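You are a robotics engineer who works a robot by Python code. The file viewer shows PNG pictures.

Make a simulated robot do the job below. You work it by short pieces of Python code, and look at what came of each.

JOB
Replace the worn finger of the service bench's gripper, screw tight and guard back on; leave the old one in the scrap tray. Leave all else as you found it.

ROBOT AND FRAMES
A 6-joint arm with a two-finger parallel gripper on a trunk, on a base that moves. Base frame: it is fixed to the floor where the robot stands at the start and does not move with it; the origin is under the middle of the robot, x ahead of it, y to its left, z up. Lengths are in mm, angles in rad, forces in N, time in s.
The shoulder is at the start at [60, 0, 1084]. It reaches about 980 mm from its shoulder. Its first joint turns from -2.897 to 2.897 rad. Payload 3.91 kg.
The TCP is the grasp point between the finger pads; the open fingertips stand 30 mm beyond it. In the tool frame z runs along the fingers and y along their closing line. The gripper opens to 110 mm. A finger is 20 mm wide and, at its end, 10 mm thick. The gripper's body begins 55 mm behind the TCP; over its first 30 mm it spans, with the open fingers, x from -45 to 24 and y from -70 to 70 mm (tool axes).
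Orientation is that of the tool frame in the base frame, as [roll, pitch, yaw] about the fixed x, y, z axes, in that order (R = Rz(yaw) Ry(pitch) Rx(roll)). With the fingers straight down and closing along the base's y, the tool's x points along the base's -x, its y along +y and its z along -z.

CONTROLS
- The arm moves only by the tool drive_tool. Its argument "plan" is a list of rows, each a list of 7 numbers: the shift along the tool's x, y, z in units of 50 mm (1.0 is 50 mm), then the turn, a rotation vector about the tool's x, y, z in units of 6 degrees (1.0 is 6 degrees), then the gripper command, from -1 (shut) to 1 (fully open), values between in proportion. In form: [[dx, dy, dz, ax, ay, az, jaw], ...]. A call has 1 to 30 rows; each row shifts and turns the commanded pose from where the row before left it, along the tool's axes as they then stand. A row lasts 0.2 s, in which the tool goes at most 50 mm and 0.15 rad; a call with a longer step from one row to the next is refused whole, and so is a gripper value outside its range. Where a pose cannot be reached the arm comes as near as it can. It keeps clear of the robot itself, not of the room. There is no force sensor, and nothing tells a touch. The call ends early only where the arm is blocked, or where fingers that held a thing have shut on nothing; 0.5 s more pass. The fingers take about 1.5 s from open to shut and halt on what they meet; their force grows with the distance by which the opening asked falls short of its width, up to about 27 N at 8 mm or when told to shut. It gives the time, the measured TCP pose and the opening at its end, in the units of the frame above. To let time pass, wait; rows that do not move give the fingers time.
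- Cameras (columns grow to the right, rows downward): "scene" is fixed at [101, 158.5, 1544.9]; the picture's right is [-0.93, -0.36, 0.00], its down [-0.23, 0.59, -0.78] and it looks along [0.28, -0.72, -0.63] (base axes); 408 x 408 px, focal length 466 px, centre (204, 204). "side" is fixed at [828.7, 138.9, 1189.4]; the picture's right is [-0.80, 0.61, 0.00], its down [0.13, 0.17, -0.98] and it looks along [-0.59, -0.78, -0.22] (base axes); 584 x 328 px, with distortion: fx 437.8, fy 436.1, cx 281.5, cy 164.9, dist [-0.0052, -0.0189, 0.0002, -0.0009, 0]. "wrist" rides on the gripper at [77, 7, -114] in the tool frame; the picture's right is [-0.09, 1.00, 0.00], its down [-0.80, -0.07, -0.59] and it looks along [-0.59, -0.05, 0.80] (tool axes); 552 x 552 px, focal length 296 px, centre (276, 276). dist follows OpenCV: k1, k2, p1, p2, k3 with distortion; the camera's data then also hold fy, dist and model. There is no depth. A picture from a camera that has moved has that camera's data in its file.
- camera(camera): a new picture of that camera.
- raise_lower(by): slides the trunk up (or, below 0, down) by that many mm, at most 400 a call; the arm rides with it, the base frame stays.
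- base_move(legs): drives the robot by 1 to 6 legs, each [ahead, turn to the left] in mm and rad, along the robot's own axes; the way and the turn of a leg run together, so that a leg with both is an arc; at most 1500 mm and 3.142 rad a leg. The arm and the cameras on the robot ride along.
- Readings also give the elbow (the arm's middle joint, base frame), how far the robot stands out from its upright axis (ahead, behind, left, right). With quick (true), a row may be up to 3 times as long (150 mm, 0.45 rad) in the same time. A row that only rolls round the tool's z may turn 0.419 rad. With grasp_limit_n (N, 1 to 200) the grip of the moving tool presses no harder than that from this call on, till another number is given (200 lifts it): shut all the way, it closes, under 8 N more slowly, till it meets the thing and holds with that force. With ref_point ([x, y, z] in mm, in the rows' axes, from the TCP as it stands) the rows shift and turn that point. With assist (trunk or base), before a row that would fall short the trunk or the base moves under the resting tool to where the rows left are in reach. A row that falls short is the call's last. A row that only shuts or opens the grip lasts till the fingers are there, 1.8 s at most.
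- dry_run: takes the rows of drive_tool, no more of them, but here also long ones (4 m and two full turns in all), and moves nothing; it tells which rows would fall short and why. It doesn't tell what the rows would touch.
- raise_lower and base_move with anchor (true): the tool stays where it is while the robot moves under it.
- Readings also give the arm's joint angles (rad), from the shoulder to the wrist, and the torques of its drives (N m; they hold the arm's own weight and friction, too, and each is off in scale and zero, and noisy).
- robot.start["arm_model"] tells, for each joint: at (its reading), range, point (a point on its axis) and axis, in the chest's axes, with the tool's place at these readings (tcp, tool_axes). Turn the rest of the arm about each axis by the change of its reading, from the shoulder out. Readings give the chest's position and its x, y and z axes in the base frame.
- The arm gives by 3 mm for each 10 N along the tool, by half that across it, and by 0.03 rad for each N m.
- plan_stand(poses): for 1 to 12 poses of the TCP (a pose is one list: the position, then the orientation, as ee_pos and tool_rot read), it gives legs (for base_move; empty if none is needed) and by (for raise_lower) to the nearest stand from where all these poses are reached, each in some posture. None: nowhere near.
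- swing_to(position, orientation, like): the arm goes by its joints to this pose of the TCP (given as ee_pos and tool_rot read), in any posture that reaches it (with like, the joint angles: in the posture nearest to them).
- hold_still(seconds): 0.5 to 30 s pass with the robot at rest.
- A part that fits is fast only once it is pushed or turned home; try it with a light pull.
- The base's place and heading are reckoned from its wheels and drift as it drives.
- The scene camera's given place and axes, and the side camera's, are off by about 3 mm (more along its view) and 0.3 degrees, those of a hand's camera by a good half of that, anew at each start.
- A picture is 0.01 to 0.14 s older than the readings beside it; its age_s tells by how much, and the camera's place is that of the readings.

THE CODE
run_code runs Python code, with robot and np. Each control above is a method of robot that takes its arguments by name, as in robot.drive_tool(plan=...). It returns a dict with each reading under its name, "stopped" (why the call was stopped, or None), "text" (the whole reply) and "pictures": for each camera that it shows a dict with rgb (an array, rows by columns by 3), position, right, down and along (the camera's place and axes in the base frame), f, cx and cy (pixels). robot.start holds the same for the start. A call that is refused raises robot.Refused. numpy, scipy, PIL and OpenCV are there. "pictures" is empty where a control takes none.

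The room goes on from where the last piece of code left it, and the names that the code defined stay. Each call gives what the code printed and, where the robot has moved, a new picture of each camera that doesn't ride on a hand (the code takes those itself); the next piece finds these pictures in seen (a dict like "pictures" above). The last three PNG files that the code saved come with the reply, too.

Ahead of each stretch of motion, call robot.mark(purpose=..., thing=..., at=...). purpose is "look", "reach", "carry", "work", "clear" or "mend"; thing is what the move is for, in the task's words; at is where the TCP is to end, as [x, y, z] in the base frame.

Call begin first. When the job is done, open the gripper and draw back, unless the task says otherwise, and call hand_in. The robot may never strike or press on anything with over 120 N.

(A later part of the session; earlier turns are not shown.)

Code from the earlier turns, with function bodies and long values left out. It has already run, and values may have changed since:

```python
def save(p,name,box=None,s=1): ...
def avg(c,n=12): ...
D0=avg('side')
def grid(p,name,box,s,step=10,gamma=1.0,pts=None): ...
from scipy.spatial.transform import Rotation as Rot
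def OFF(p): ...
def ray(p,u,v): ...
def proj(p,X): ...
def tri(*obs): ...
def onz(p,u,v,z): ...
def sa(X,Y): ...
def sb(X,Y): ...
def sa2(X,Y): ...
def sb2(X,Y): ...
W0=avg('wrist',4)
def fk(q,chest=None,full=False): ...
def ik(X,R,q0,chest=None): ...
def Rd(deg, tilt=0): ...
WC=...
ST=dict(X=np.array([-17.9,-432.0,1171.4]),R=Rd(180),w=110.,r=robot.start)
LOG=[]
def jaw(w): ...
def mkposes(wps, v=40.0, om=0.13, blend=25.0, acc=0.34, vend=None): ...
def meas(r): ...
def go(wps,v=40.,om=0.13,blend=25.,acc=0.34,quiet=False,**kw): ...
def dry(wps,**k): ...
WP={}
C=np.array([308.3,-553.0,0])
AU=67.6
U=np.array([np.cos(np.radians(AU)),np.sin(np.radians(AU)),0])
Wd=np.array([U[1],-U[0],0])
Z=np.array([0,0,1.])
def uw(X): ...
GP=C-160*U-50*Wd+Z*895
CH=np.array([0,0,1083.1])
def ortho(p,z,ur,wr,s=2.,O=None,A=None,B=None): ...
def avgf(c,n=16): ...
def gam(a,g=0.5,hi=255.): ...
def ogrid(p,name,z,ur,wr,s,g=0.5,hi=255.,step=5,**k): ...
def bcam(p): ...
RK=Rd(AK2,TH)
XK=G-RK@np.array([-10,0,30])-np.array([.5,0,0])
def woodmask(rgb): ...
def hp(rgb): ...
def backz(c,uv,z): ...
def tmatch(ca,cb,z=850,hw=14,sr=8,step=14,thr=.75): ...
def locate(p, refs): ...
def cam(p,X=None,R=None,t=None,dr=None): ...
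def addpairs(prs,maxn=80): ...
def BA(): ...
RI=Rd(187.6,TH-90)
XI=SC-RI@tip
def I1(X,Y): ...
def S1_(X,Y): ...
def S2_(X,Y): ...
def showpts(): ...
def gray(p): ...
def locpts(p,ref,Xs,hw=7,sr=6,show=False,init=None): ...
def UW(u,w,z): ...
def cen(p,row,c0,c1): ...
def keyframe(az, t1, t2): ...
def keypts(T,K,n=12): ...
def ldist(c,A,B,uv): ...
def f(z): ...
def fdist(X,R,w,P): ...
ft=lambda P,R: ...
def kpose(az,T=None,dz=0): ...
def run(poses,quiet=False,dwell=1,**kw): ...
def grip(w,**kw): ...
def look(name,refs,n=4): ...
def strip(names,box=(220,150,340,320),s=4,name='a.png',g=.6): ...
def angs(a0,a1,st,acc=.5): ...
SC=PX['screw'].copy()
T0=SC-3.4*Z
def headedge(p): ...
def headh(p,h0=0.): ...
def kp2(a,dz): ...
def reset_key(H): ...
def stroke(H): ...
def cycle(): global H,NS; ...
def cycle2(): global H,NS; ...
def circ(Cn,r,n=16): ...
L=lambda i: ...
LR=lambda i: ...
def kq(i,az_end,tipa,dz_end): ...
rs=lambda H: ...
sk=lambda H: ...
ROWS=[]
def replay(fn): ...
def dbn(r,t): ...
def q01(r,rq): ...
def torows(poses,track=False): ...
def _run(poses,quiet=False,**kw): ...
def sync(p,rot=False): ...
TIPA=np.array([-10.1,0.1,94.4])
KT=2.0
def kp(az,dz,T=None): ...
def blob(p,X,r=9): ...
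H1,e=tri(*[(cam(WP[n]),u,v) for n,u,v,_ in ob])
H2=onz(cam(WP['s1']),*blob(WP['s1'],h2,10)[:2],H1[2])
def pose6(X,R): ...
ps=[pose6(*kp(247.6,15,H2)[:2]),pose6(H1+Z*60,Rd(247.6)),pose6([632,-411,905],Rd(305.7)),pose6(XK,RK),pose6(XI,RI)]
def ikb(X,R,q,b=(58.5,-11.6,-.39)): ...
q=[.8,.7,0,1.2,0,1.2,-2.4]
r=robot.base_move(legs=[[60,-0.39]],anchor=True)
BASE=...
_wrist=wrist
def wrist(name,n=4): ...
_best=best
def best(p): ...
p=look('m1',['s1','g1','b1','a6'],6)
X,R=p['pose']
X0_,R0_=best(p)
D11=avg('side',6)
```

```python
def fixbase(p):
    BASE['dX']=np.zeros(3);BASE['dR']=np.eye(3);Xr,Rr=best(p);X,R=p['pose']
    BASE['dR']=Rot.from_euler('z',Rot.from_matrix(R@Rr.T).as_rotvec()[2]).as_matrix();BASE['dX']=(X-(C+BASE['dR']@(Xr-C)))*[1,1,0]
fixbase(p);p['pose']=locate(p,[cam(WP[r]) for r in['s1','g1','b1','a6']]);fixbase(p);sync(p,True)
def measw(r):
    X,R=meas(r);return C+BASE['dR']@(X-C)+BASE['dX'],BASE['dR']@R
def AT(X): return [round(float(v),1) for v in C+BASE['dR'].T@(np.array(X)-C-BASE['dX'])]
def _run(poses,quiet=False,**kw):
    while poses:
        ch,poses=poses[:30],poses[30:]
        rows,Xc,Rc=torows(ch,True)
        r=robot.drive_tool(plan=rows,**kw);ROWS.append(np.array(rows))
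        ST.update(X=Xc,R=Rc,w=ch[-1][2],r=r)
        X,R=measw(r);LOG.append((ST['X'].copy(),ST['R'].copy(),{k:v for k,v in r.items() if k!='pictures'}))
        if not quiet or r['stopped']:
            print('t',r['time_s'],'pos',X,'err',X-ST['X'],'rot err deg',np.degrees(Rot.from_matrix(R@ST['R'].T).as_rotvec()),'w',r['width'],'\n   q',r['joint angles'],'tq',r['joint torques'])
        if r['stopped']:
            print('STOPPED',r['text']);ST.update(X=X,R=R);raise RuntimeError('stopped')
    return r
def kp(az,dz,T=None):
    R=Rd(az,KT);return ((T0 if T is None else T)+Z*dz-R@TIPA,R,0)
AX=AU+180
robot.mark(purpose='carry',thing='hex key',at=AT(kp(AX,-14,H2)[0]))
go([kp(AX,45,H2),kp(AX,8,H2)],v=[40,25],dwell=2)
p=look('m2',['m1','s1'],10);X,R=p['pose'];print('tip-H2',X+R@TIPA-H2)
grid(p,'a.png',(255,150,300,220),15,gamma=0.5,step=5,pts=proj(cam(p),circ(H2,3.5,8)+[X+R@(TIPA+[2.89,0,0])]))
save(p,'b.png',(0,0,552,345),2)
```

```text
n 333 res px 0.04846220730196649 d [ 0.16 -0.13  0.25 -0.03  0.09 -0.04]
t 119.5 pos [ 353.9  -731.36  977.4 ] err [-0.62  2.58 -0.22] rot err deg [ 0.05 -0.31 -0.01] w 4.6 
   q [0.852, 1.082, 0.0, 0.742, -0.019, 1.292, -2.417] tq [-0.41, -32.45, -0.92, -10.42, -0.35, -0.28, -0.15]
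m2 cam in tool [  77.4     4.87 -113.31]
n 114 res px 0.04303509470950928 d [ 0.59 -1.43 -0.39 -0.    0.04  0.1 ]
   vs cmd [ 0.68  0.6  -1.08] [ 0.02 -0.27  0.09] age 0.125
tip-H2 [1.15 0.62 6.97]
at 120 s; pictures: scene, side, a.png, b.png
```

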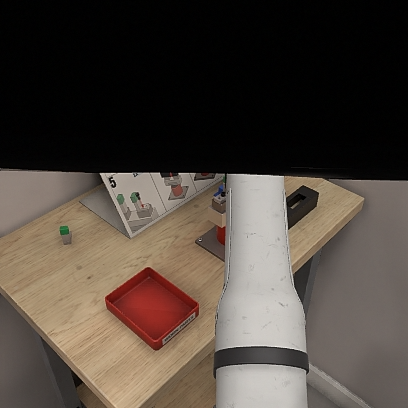

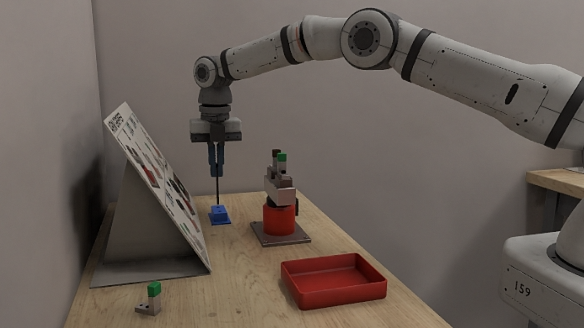

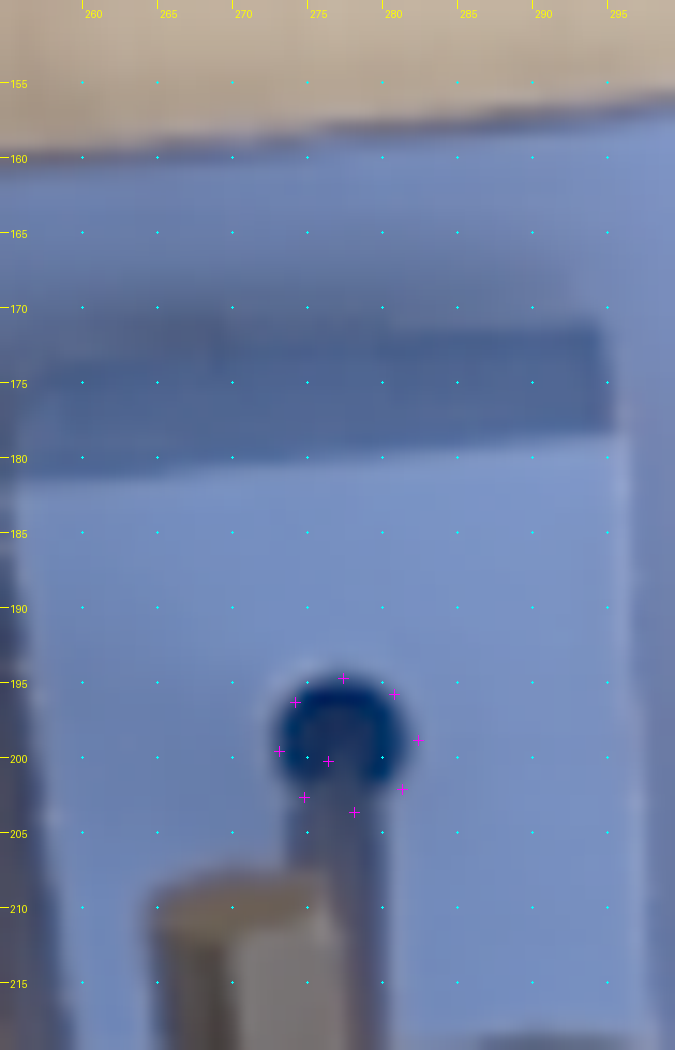

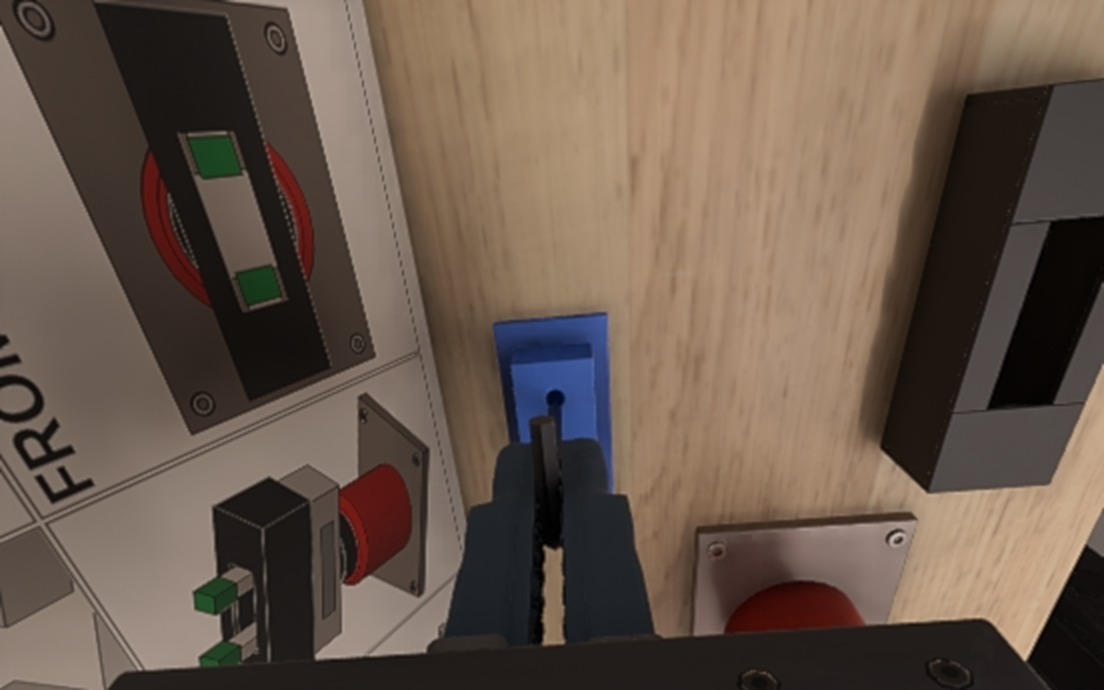

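```python
R=ST['R'];A=ST['X']+1.1*R[:,0]+.3*R[:,1];A[2]=ST['X'][2]
run([(A-Z*d,R,0) for d in (1.5,4,7,10,13,16,19,21,22.5)],dwell=2)
p=look('m3',['m2'],6);X,R=p['pose'];print('tip-H2',X+R@TIPA-H2)
strip(['m2','m3'],(240,150,315,240),7,g=.5)
```

```text
t 121.8 pos [ 353.85 -735.06  955.2 ] err [ 0.01 -0.23  0.06] rot err deg [ 0.05 -0.31  0.11] w 4.6 
   q [0.853, 1.11, 0.0, 0.747, -0.019, 1.258, -2.419] tq [0.02, -32.44, -0.8, -10.64, -0.32, -0.34, -0.24]
m3 cam in tool [  77.29    7.2  -113.62]
n 155 res px 0.05339449268589647 d [ 0.27 -0.67 -0.92 -0.06 -0.04  0.03]
   vs cmd [ 0.35 -0.71 -1.36] [-0.05 -0.33  0.09] age 0.124
tip-H2 [  0.22  -1.7  -15.78]
at 122 s; pictures: scene, side, a.png
```

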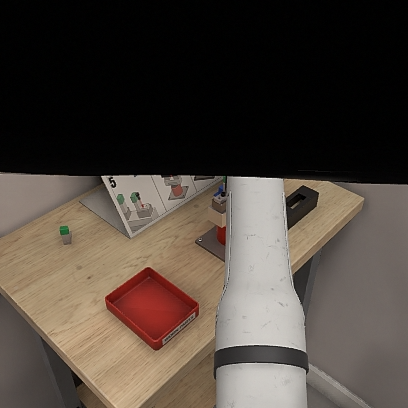

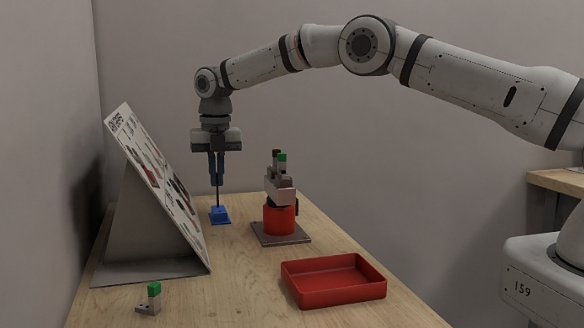

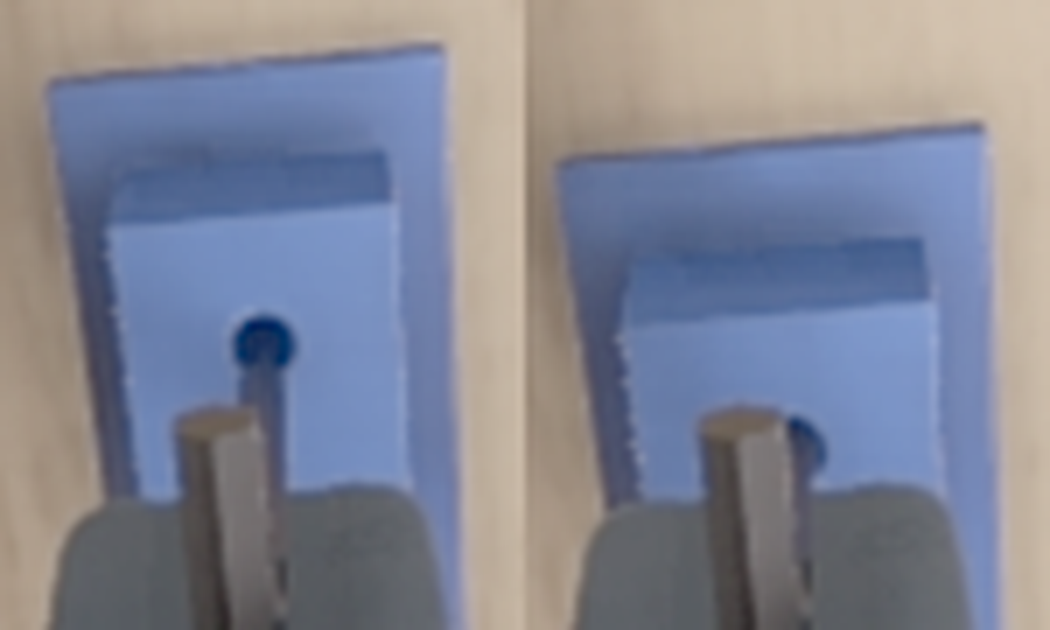

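```python
A=ST['X']+np.array([-.1,.7,0]);R=ST['R']
run([(A-Z*2,R,0),(A-Z*3.5,R,0)],dwell=1)
p=look('m4',['m2'],4);X,R=p['pose'];print('tip-H2',X+R@TIPA-H2)
robot.mark(purpose='clear',thing='hex key',at=AT(ST['X']+Z*50))
grip(22)
p=look('m5',['m2'],6)
strip(['m4','m5'],(220,150,335,310),5,g=.5)
D12=avg('side',6);grid(D12,'b.png',(195,140,245,230),11,gamma=0.6,step=5)
```

```text
t 122.6 pos [ 353.47 -733.85  951.8 ] err [-0.22  0.29  0.18] rot err deg [ 0.05 -0.31  0.11] w 4.6 
   q [0.853, 1.107, 0.0, 0.759, -0.019, 1.248, -2.419] tq [0.12, -31.9, -0.82, -10.77, -0.26, -0.15, -0.14]
m4 cam in tool [  76.98    7.44 -114.23]
n 132 res px 0.03935870113272699 d [ 0.29 -0.87 -1.11 -0.02 -0.01  0.05]
   vs cmd [ 0.14 -0.38 -0.81] [-0.01 -0.32  0.13] age 0.124
tip-H2 [ -0.17  -0.6  -18.75]
t 123.4 pos [ 352.97 -733.74  951.3 ] err [-0.72  0.4  -0.32] rot err deg [ 0.05 -0.31  0.11] w 21.7 
   q [0.853, 1.11, 0.0, 0.757, -0.019, 1.248, -2.417] tq [0.21, -32.23, -0.73, -9.88, -0.25, -0.2, -0.16]
m5 cam in tool [  77.41    6.09 -114.21]
n 127 res px 0.06933939670591371 d [ 0.41 -0.74 -0.66 -0.1  -0.08  0.04]
   vs cmd [ 0.3  -0.55 -1.21] [-0.11 -0.37  0.09] age 0.124
at 123 s; pictures: scene, side, a.png, b.png
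```

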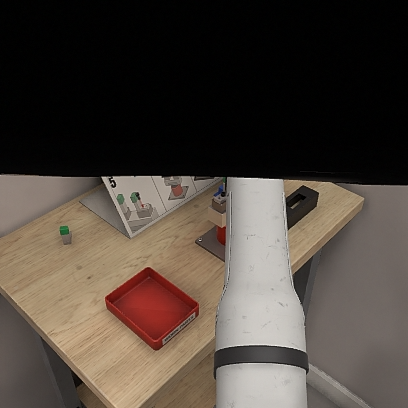

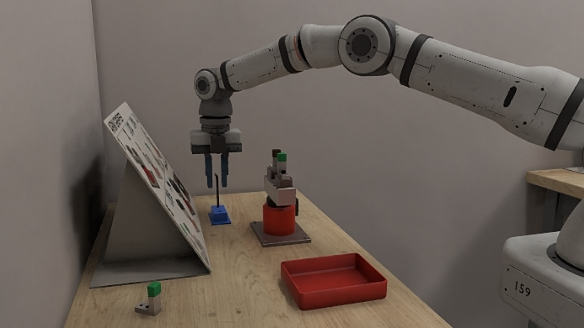

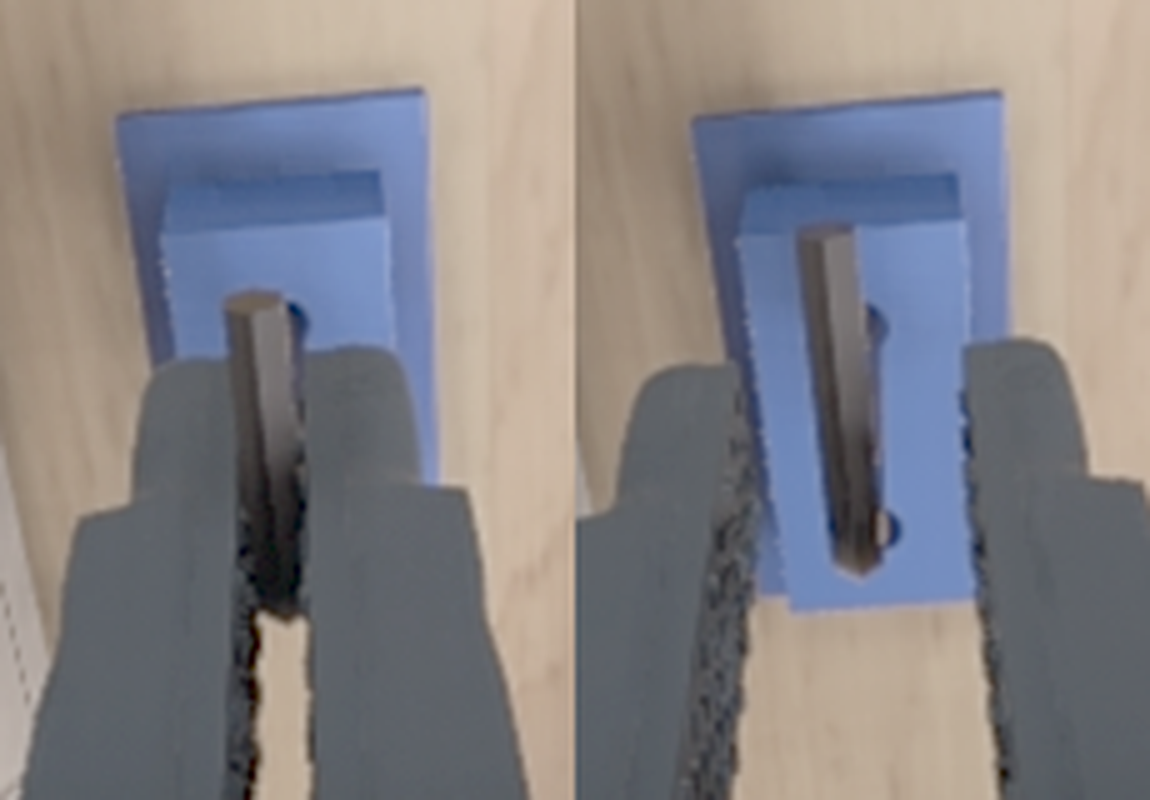

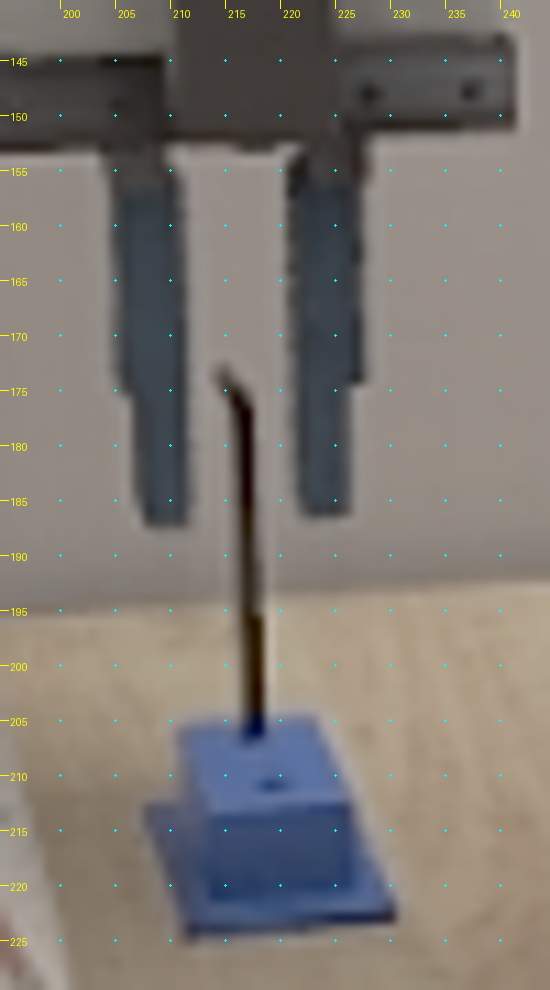

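```python
print('cap corner',uw(tri((cam(WP['i1']),293,147),(cam(WP['s2']),*S2_(432,632)[1:]),(cam(WP['s1']),*S1_(622,1091)[1:]))[0]))
sync(WP['m5'],True)
RX=Rd(AX)
XS=UW(-42.3,1.06,1023.2)
robot.mark(purpose='reach',thing='screw',at=AT(XS))
go([(ST['X']+Z*55,),(XS+Z*30-22*U+8*Wd,RX,20),(XS+Z*10-4*U,)],v=[30,40,20],blend=30,dwell=2)
p=look('n1',['s1','g2','g4'],10);X,R=p['pose'];print('screw top in tool',R.T@(SC+4*Z-X))
save(p,'b.png',(0,0,552,345),2)
ogrid(cam(p),'a.png',SC[2]+4,(-60,-20),(-15,15),22)
```

```text
cap corner [ -29.14   -7.83 1012.87]
t 125.7 pos [ 292.83 -595.73 1034.1 ] err [1.21 0.46 0.93] rot err deg [-0.1   0.51  0.05] w 21.7 
   q [0.88, 0.597, 0.0, 1.501, -0.009, 1.045, -2.447] tq [0.5, -24.0, -0.97, -9.38, -0.22, -0.23, -0.22]
n1 cam in tool [  77.08    6.84 -113.47]
n 352 res px 0.03801401397204529 d [-0.58  0.61  0.6  -0.02 -0.07  0.17]
   vs cmd [0.54 1.31 1.42] [-0.14  0.42  0.22] age 0.124
screw top in tool [-8.4  -0.26 34.91]
at 126 s; pictures: scene, side, b.png, a.png
```

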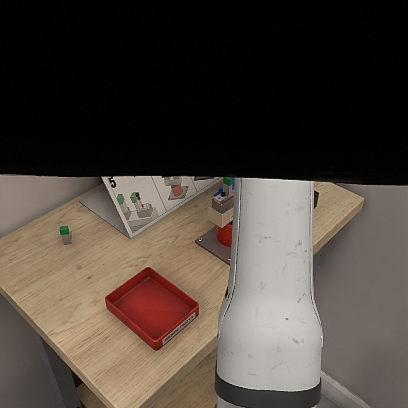

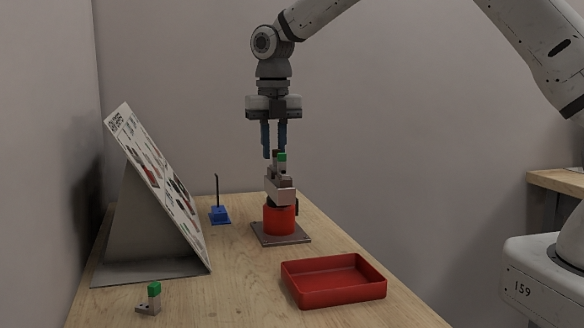

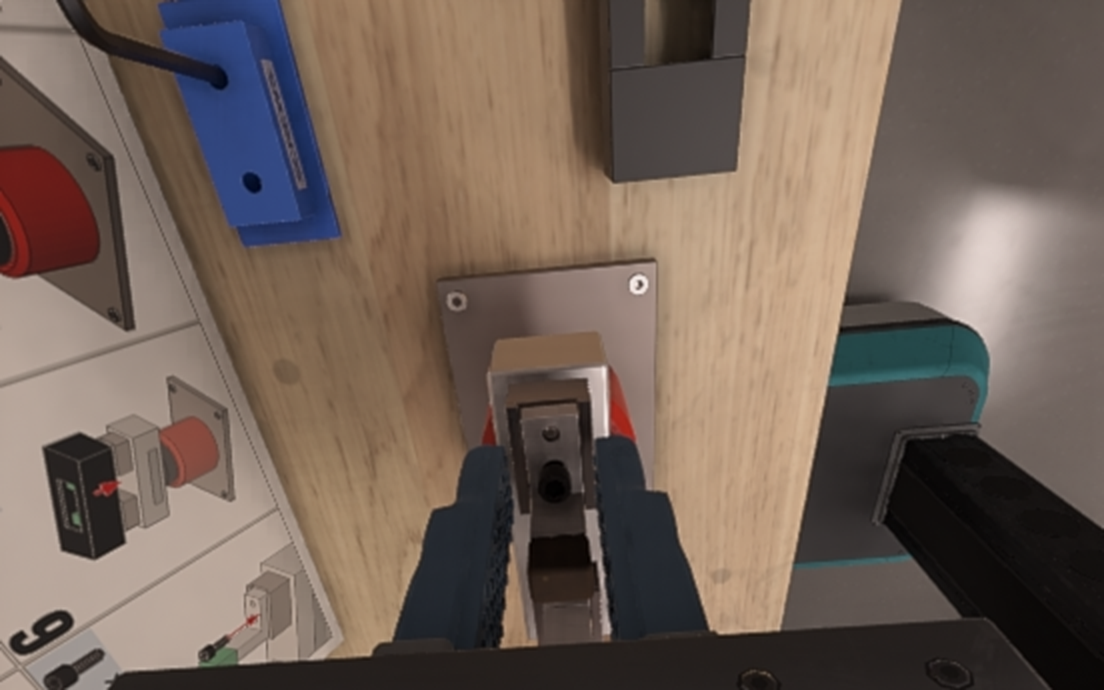

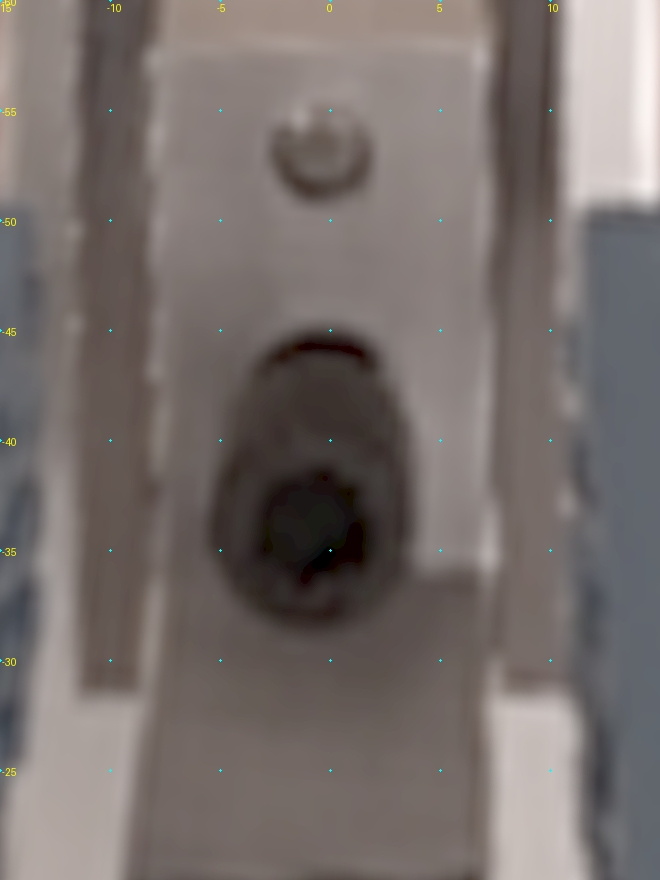

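```python
sync(WP['n1'],True)
XS=UW(-41.8,0.9,1023.2)
go([(XS,RX)],v=8)
p=look('n2',['n1'],4);X,R=p['pose'];print('screw top in tool',R.T@(SC+4*Z-X))
grip(0)
p=look('n3',['n1'],4)
robot.mark(purpose='work',thing='screw',at=AT(XS+Z*3))
go([(XS+Z*3,)],v=4,dwell=2)
p=look('n4',['n1'],4)
strip(['n2','n3','n4'],(235,195,320,310),6,g=.5)
```

```text
t 127.0 pos [ 292.78 -592.33 1023.8 ] err [-0.41 -0.34  0.61] rot err deg [ 0.12 -0.01 -0.53] w 21.7 
   q [0.88, 0.604, 0.0, 1.522, 0.0, 1.018, -2.443] tq [0.15, -24.01, -0.69, -9.87, -0.23, -0.25, -0.24]
n2 cam in tool [  78.09    6.4  -115.05]
n 102 res px 0.0666135726705761 d [-0.06  0.51 -0.59  0.04  0.    0.18]
   vs cmd [-0.31 -0.15  0.12] [ 0.12 -0.02 -0.25] age 0.107
screw top in tool [-5.37 -0.39 23.67]
t 127.9 pos [ 293.29 -591.83 1024.2 ] err [0.1  0.15 1.01] rot err deg [ 0.12 -0.01 -0.53] w 8.5 
   q [0.88, 0.602, 0.0, 1.522, 0.0, 1.019, -2.443] tq [0.1, -23.44, -0.76, -9.84, -0.26, -0.19, -0.2]
n3 cam in tool [  77.68    5.92 -112.95]
n 100 res px 0.03663303682536423 d [-0.34  0.62 -0.43 -0.01 -0.02  0.16]
   vs cmd [-0.07  0.38  0.24] [ 0.07 -0.04 -0.27] age 0.124
t 129.0 pos [ 292.59 -591.52 1027.  ] err [-0.6   0.46  0.81] rot err deg [ 0.12 -0.01 -0.53] w 8.5 
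   q [0.88, 0.6, 0.0, 1.518, 0.0, 1.025, -2.443] tq [-0.03, -24.26, -1.06, -10.04, -0.27, -0.15, -0.19]
n4 cam in tool [  76.68    5.04 -112.65]
n 107 res px 0.04339734746753266 d [-0.04 -0.19 -0.32  0.01  0.03  0.18]
   vs cmd [ 0.22 -0.13 -0.03] [ 0.11  0.01 -0.28] age 0.124
at 129 s; pictures: scene, side, a.png
```

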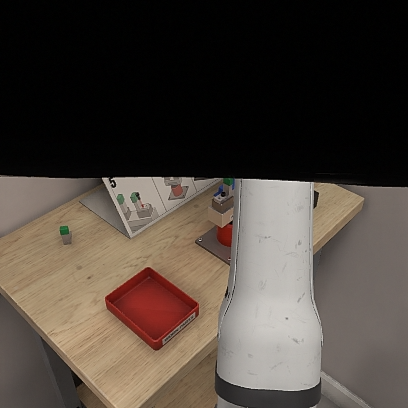

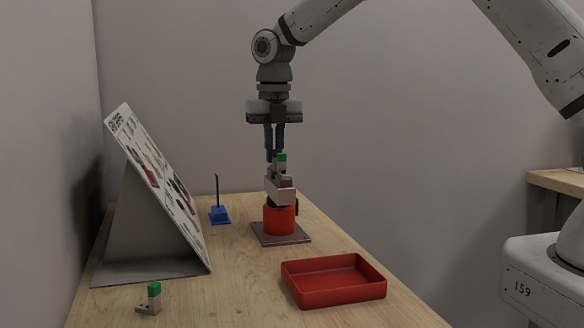

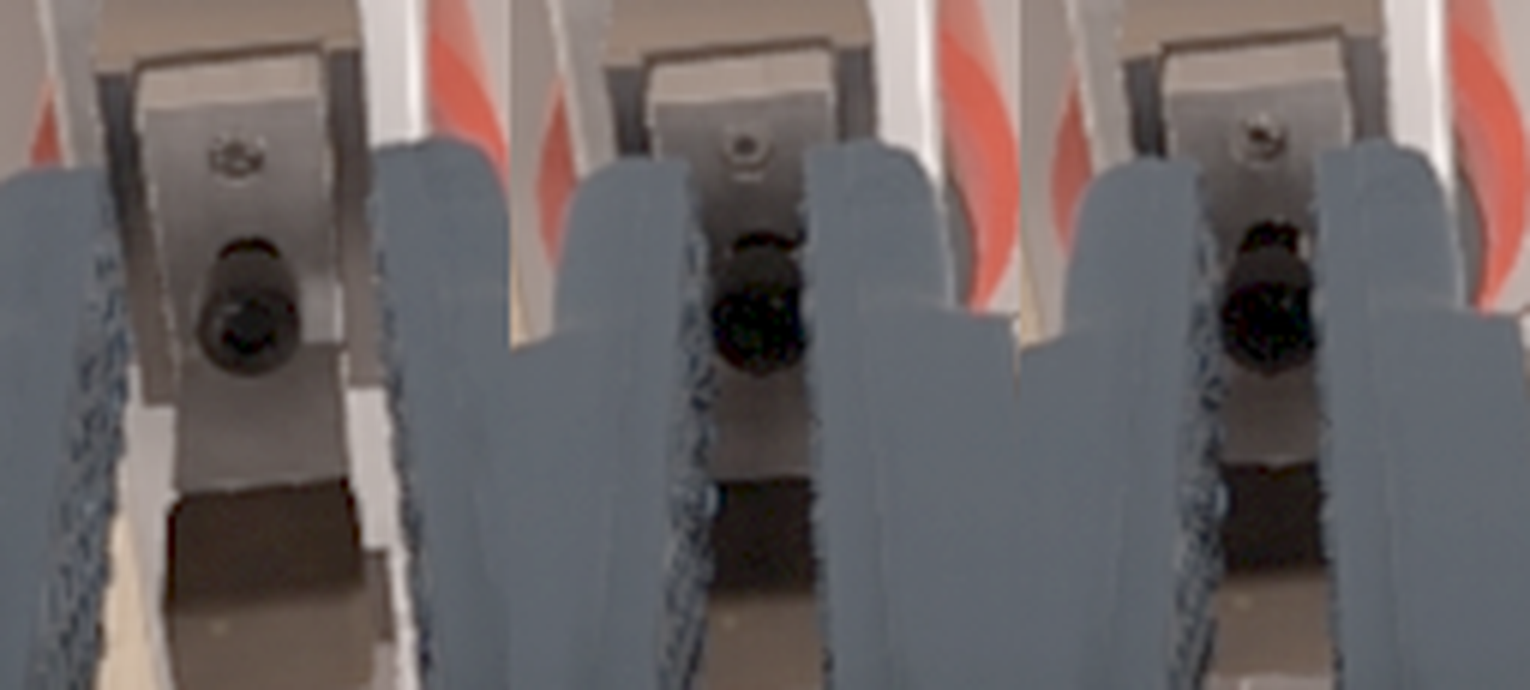

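```python
SH=np.array([-5.5,0,30.0])   # underside of the screw's head in the tool frame
XH=H1-RX@SH
robot.mark(purpose='carry',thing='screw',at=AT(XH))
go([(XS+Z*28,),(UW(-105,70,1035),),(XH+Z*55,),(XH+Z*21,)],v=[10,40,40,18],blend=10,dwell=2)
p=look('n5',['m2','m5'],10);X,R=p['pose'];print('H1 in tool',R.T@(H1-X))
p['rgb']=avgf('wrist',16)
grid(p,'a.png',(255,200,300,265),15,gamma=0.45,step=5,pts=proj(cam(p),circ(H1,3.5,8)+[X+R@(SH+[3,0,k]) for k in(0,12,14,16)]))
D13=avg('side',8);grid(D13,'b.png',(195,165,245,230),14,gamma=0.6,step=5,pts=proj(D13,[X+R@(SH+[0,0,k]) for k in(0,14)])+[1.05,1.])
```

```text
t 131.8 pos [ 366.23 -702.94  925.7 ] err [-0.95  0.03 -0.2 ] rot err deg [ 0.12 -0.01 -0.53] w 8.5 
   q [0.829, 1.059, 0.0, 0.929, 0.0, 1.157, -2.393] tq [0.06, -32.69, -0.96, -10.21, -0.27, -0.33, -0.22]
n5 cam in tool [  78.96    5.62 -115.05]
n 171 res px 0.08361861653673941 d [ 0.87 -0.36 -0.76 -0.07 -0.04  0.13]
   vs cmd [-0.11 -1.   -0.59] [ 0.02 -0.02 -0.33] age 0.124
H1 in tool [-6.43  0.35 50.42]
at 132 s; pictures: scene, side, a.png, b.png
```

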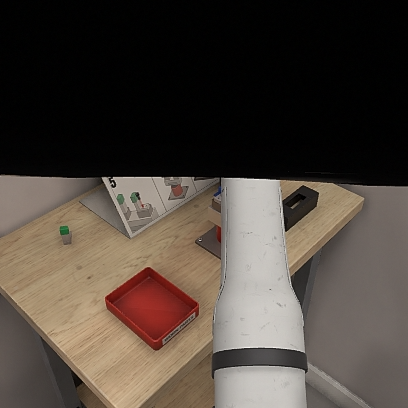

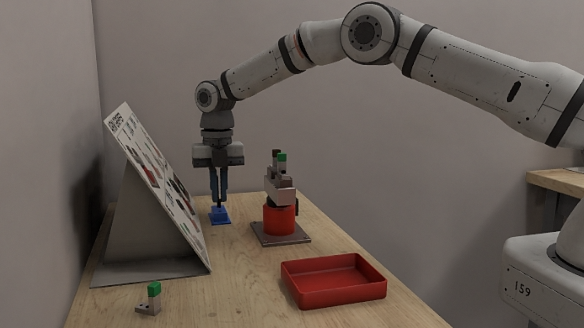

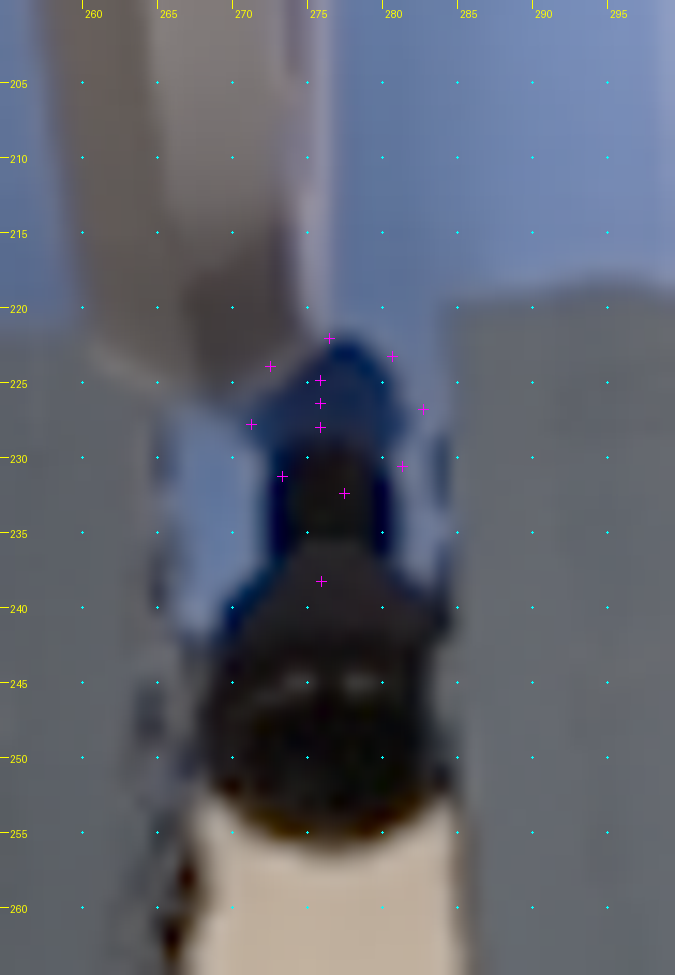

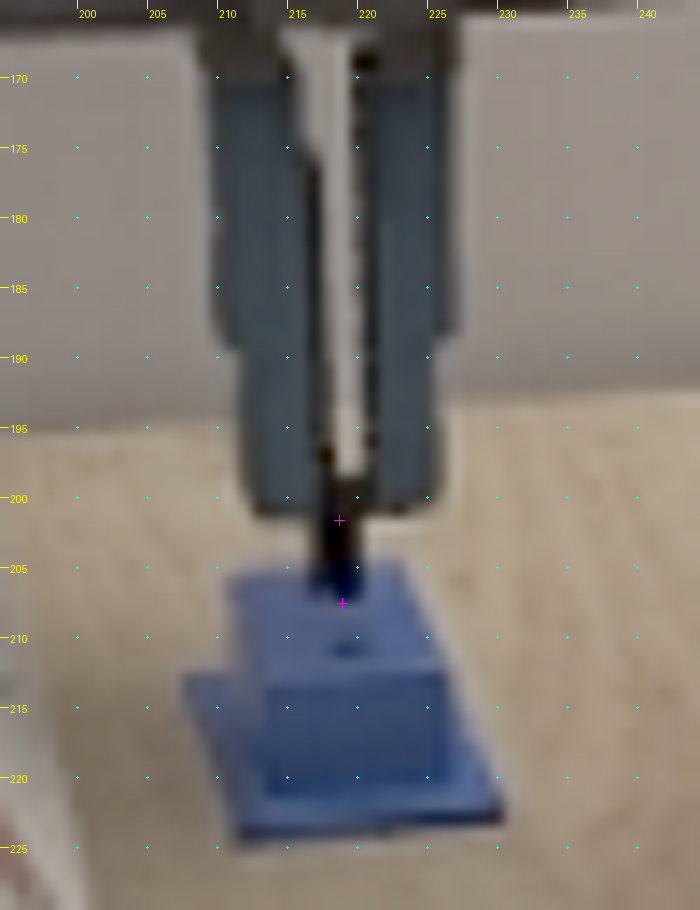

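```python
R=ST['R'];A=ST['X']-.6*R[:,0]+.1*R[:,1]
run([(A-Z*d,R,0) for d in (1.5,4,6.5,9,12,15,18,19.6)],dwell=1)
p=look('n6',['n5'],6);X,R=p['pose'];print('H1 in tool',R.T@(H1-X))
strip(['n5','n6'],(235,180,320,300),6,g=.5)
```

```text
t 133.7 pos [ 367.02 -703.55  905.7 ] err [-0.3  -1.18 -0.6 ] rot err deg [ 0.12 -0.01 -0.53] w 8.5 
   q [0.827, 1.082, 0.0, 0.937, 0.0, 1.124, -2.391] tq [-0.23, -31.0, -1.01, -10.08, -0.27, -0.3, -0.21]
n6 cam in tool [  76.92    6.45 -114.55]
n 134 res px 0.05156205986435226 d [ 0.09 -0.14 -0.77 -0.03  0.01  0.07]
   vs cmd [-0.01 -0.97 -0.96] [ 0.08  0.01 -0.35] age 0.124
H1 in tool [-5.75  0.28 30.46]
at 134 s; pictures: scene, side, a.png
```

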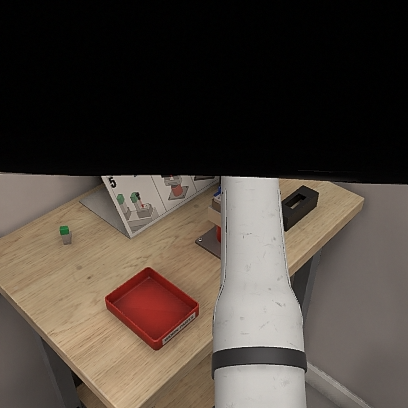

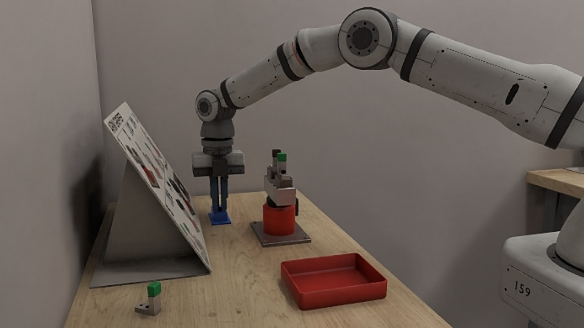

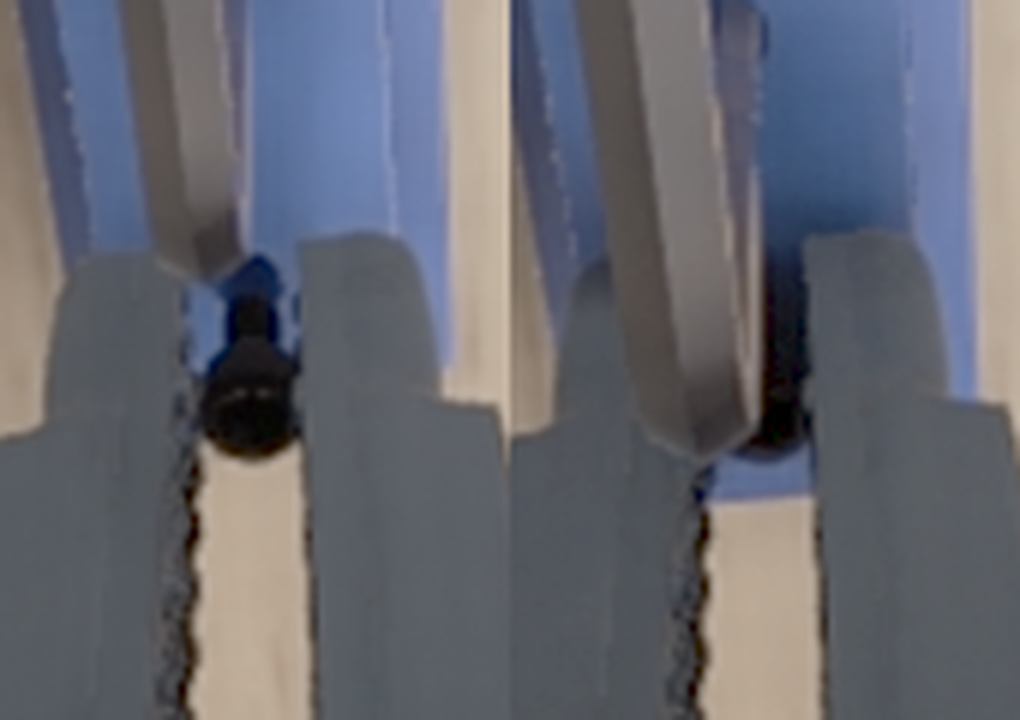

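```python
robot.mark(purpose='clear',thing='screw',at=AT(ST['X']+Z*40))
grip(20)
XF=UW(-23.6,1.1,1031)
robot.mark(purpose='reach',thing='worn finger',at=AT(XF))
go([(ST['X']+Z*45+3*U,),(UW(-90,45,1040),None,32),(UW(-58,1.1,1040),),(XF,)],v=[25,40,40,20],blend=20,dwell=2)
p=look('f1',['n1','g2','s2'],8);X,R=p['pose'];print(uw(X))
save(p,'b.png',(0,0,552,345),2)
ogrid(cam(p),'a.png',989.45,(-62,-20),(-15,15),22)
```

```text
t 134.5 pos [ 366.34 -702.54  905.7 ] err [-0.98 -0.17 -0.6 ] rot err deg [ 0.12 -0.01 -0.53] w 20.3 
   q [0.827, 1.084, 0.0, 0.937, 0.0, 1.124, -2.391] tq [-0.29, -31.84, -0.37, -10.39, -0.22, -0.19, -0.2]
t 137.0 pos [ 299.84 -575.13 1032.4 ] err [-0.47  0.1   1.41] rot err deg [ 0.4   0.06 -0.47] w 32.0 
   q [0.86, 0.564, 0.0, 1.567, 0.0, 1.018, -2.424] tq [-0.02, -22.63, -1.07, -9.88, -0.17, -0.05, -0.24]
f1 cam in tool [  76.48    6.64 -113.34]
n 380 res px 0.04330696593615358 d [-0.67  0.35 -0.34 -0.04  0.03  0.09]
   vs cmd [-0.99  0.69  0.53] [ 0.32  0.14 -0.27] age 0.124
[ -23.34   -0.09 1031.52]
at 137 s; pictures: scene, side, b.png, a.png
```

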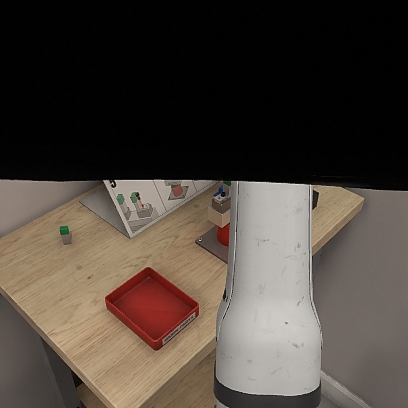

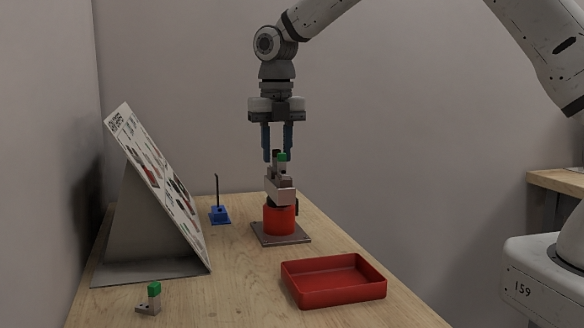

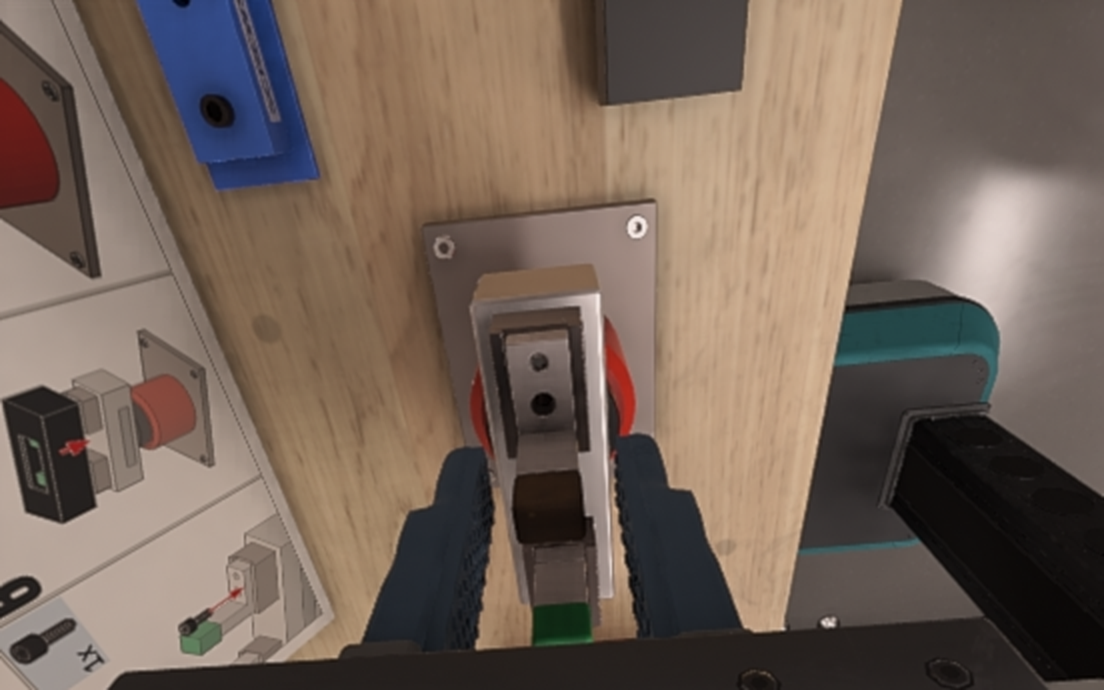

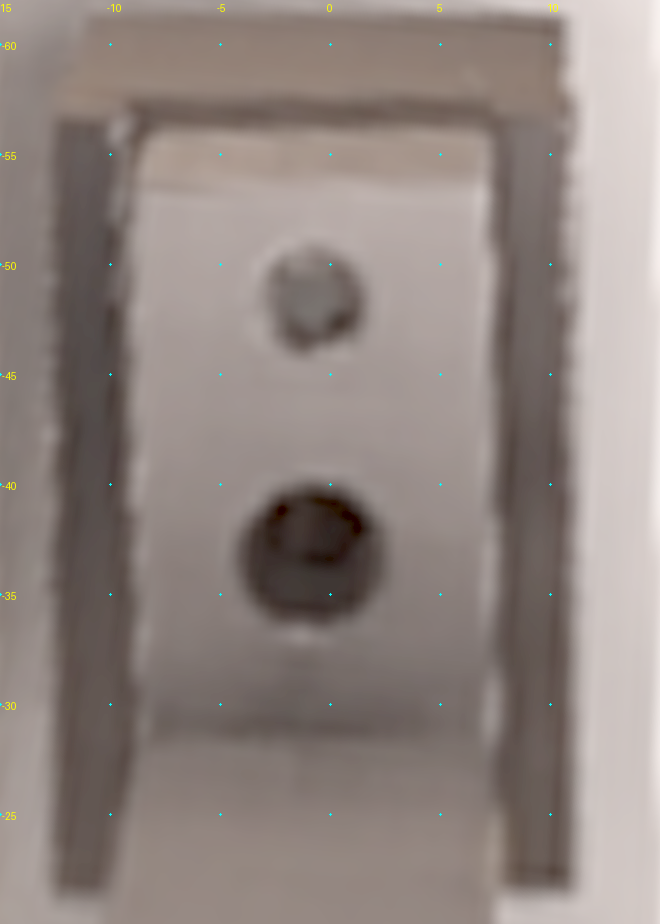

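```python
sync(WP['f1'],True);XF=UW(-23.4,0.9,1031.3)
run([(XF,RX,26),(XF,RX,0)],dwell=0)
p=look('f2',['f1'],8);print(uw(p['pose'][0]))
robot.mark(purpose='work',thing='worn finger',at=AT(XF+Z*12))
go([(XF+Z*12,)],v=4,dwell=2)
p=look('f3',['f1'],8);print(uw(p['pose'][0]))
strip(['f1','f2','f3'],(230,130,320,290),5,g=.6)
```

```text
t 137.9 pos [ 300.42 -576.24 1031.8 ] err [ 0.22 -1.22  0.49] rot err deg [ 0.01  0.03 -0.53] w 16.0 
   q [0.859, 0.564, 0.0, 1.569, 0.0, 1.009, -2.423] tq [-0.08, -22.94, -0.91, -9.58, -0.29, -0.26, -0.24]
f2 cam in tool [  76.05    6.14 -114.3 ]
n 114 res px 0.06256708694664326 d [ 0.04  0.11 -0.31 -0.02 -0.03  0.18]
   vs cmd [ 0.79 -0.74 -0.05] [-0.06 -0.03 -0.26] age 0.124
[ -23.83    1.92 1031.26]
t 139.4 pos [ 300.21 -577.14 1044.7 ] err [ 0.01 -2.12  1.39] rot err deg [ 0.01  0.03 -0.42] w 16.0 
   q [0.86, 0.55, 0.0, 1.555, 0.0, 1.035, -2.424] tq [-0.04, -22.79, -0.71, -9.7, -0.37, -0.24, -0.21]
f3 cam in tool [  77.36    7.69 -112.5 ]
n 124 res px 0.032494729125915 d [ 0.27  0.56 -0.03  0.01 -0.01  0.11]
   vs cmd [ 0.1  -1.34  0.47] [-0.11 -0.02 -0.25] age 0.123
[ -24.65    1.51 1043.78]
at 139 s; pictures: scene, side, a.png
```

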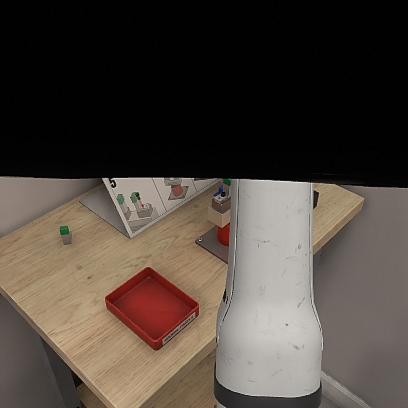

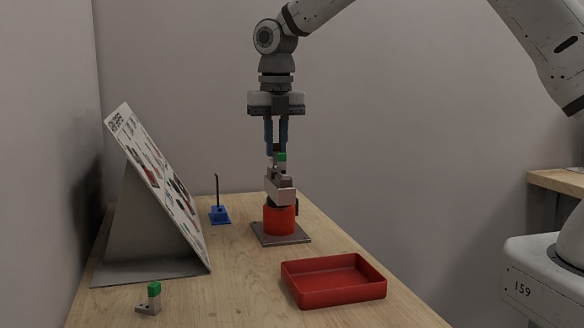

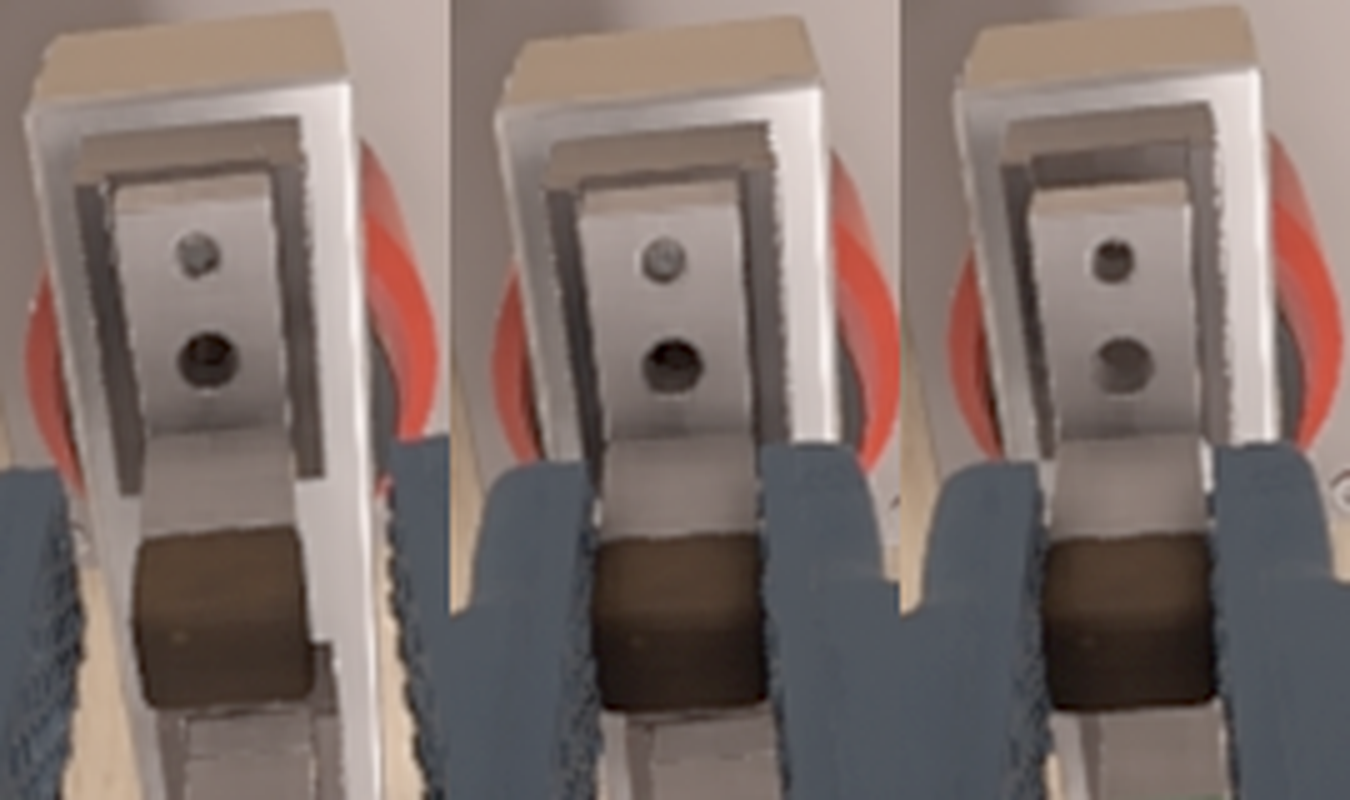

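```python
XT=np.array([386,-314,904.0])
robot.mark(purpose='carry',thing='worn finger',at=AT(XT))
wps=[(XF+Z*72,),(UW(170,-10,1085),Rd(275)),(XT+Z*45,Rd(285)),(XT+Z*8,),(XT,)]
ps=mkposes(wps,v=[30,45,45,25,8],blend=30);print(np.array([uw(x) for x,_,_ in ps[:8]]))
run(ps,dwell=1)
p=wrist('t1',4);save(p,'a.png',(0,0,552,345),2)
D14=avg('side',4);grid(D14,'b.png',(275,230,395,315),8,gamma=0.7)
```

```text
[[ -23.44    0.9  1052.95]
 [ -23.42    0.9  1072.23]
 [ -17.24    0.55 1093.79]
 [  14.81   -1.25 1099.68]
 [  57.07   -3.64 1095.69]
 [  99.34   -6.02 1091.69]
 [ 141.6    -8.4  1087.67]
 [ 176.06  -10.82 1071.37]]
t 142.7 pos [ 388.64 -315.03  903.8 ] err [ 2.62 -1.02 -0.22] rot err deg [-0.05 -0.04 -0.46] w 16.0 
   q [0.426, 0.44, 0.0, 2.269, 0.002, 0.431, -2.646] tq [-0.49, -14.8, -0.96, -5.45, -0.14, -0.31, -0.21]
t1 cam in tool [  76.85    7.17 -115.03]
at 143 s; pictures: scene, side, a.png, b.png
```

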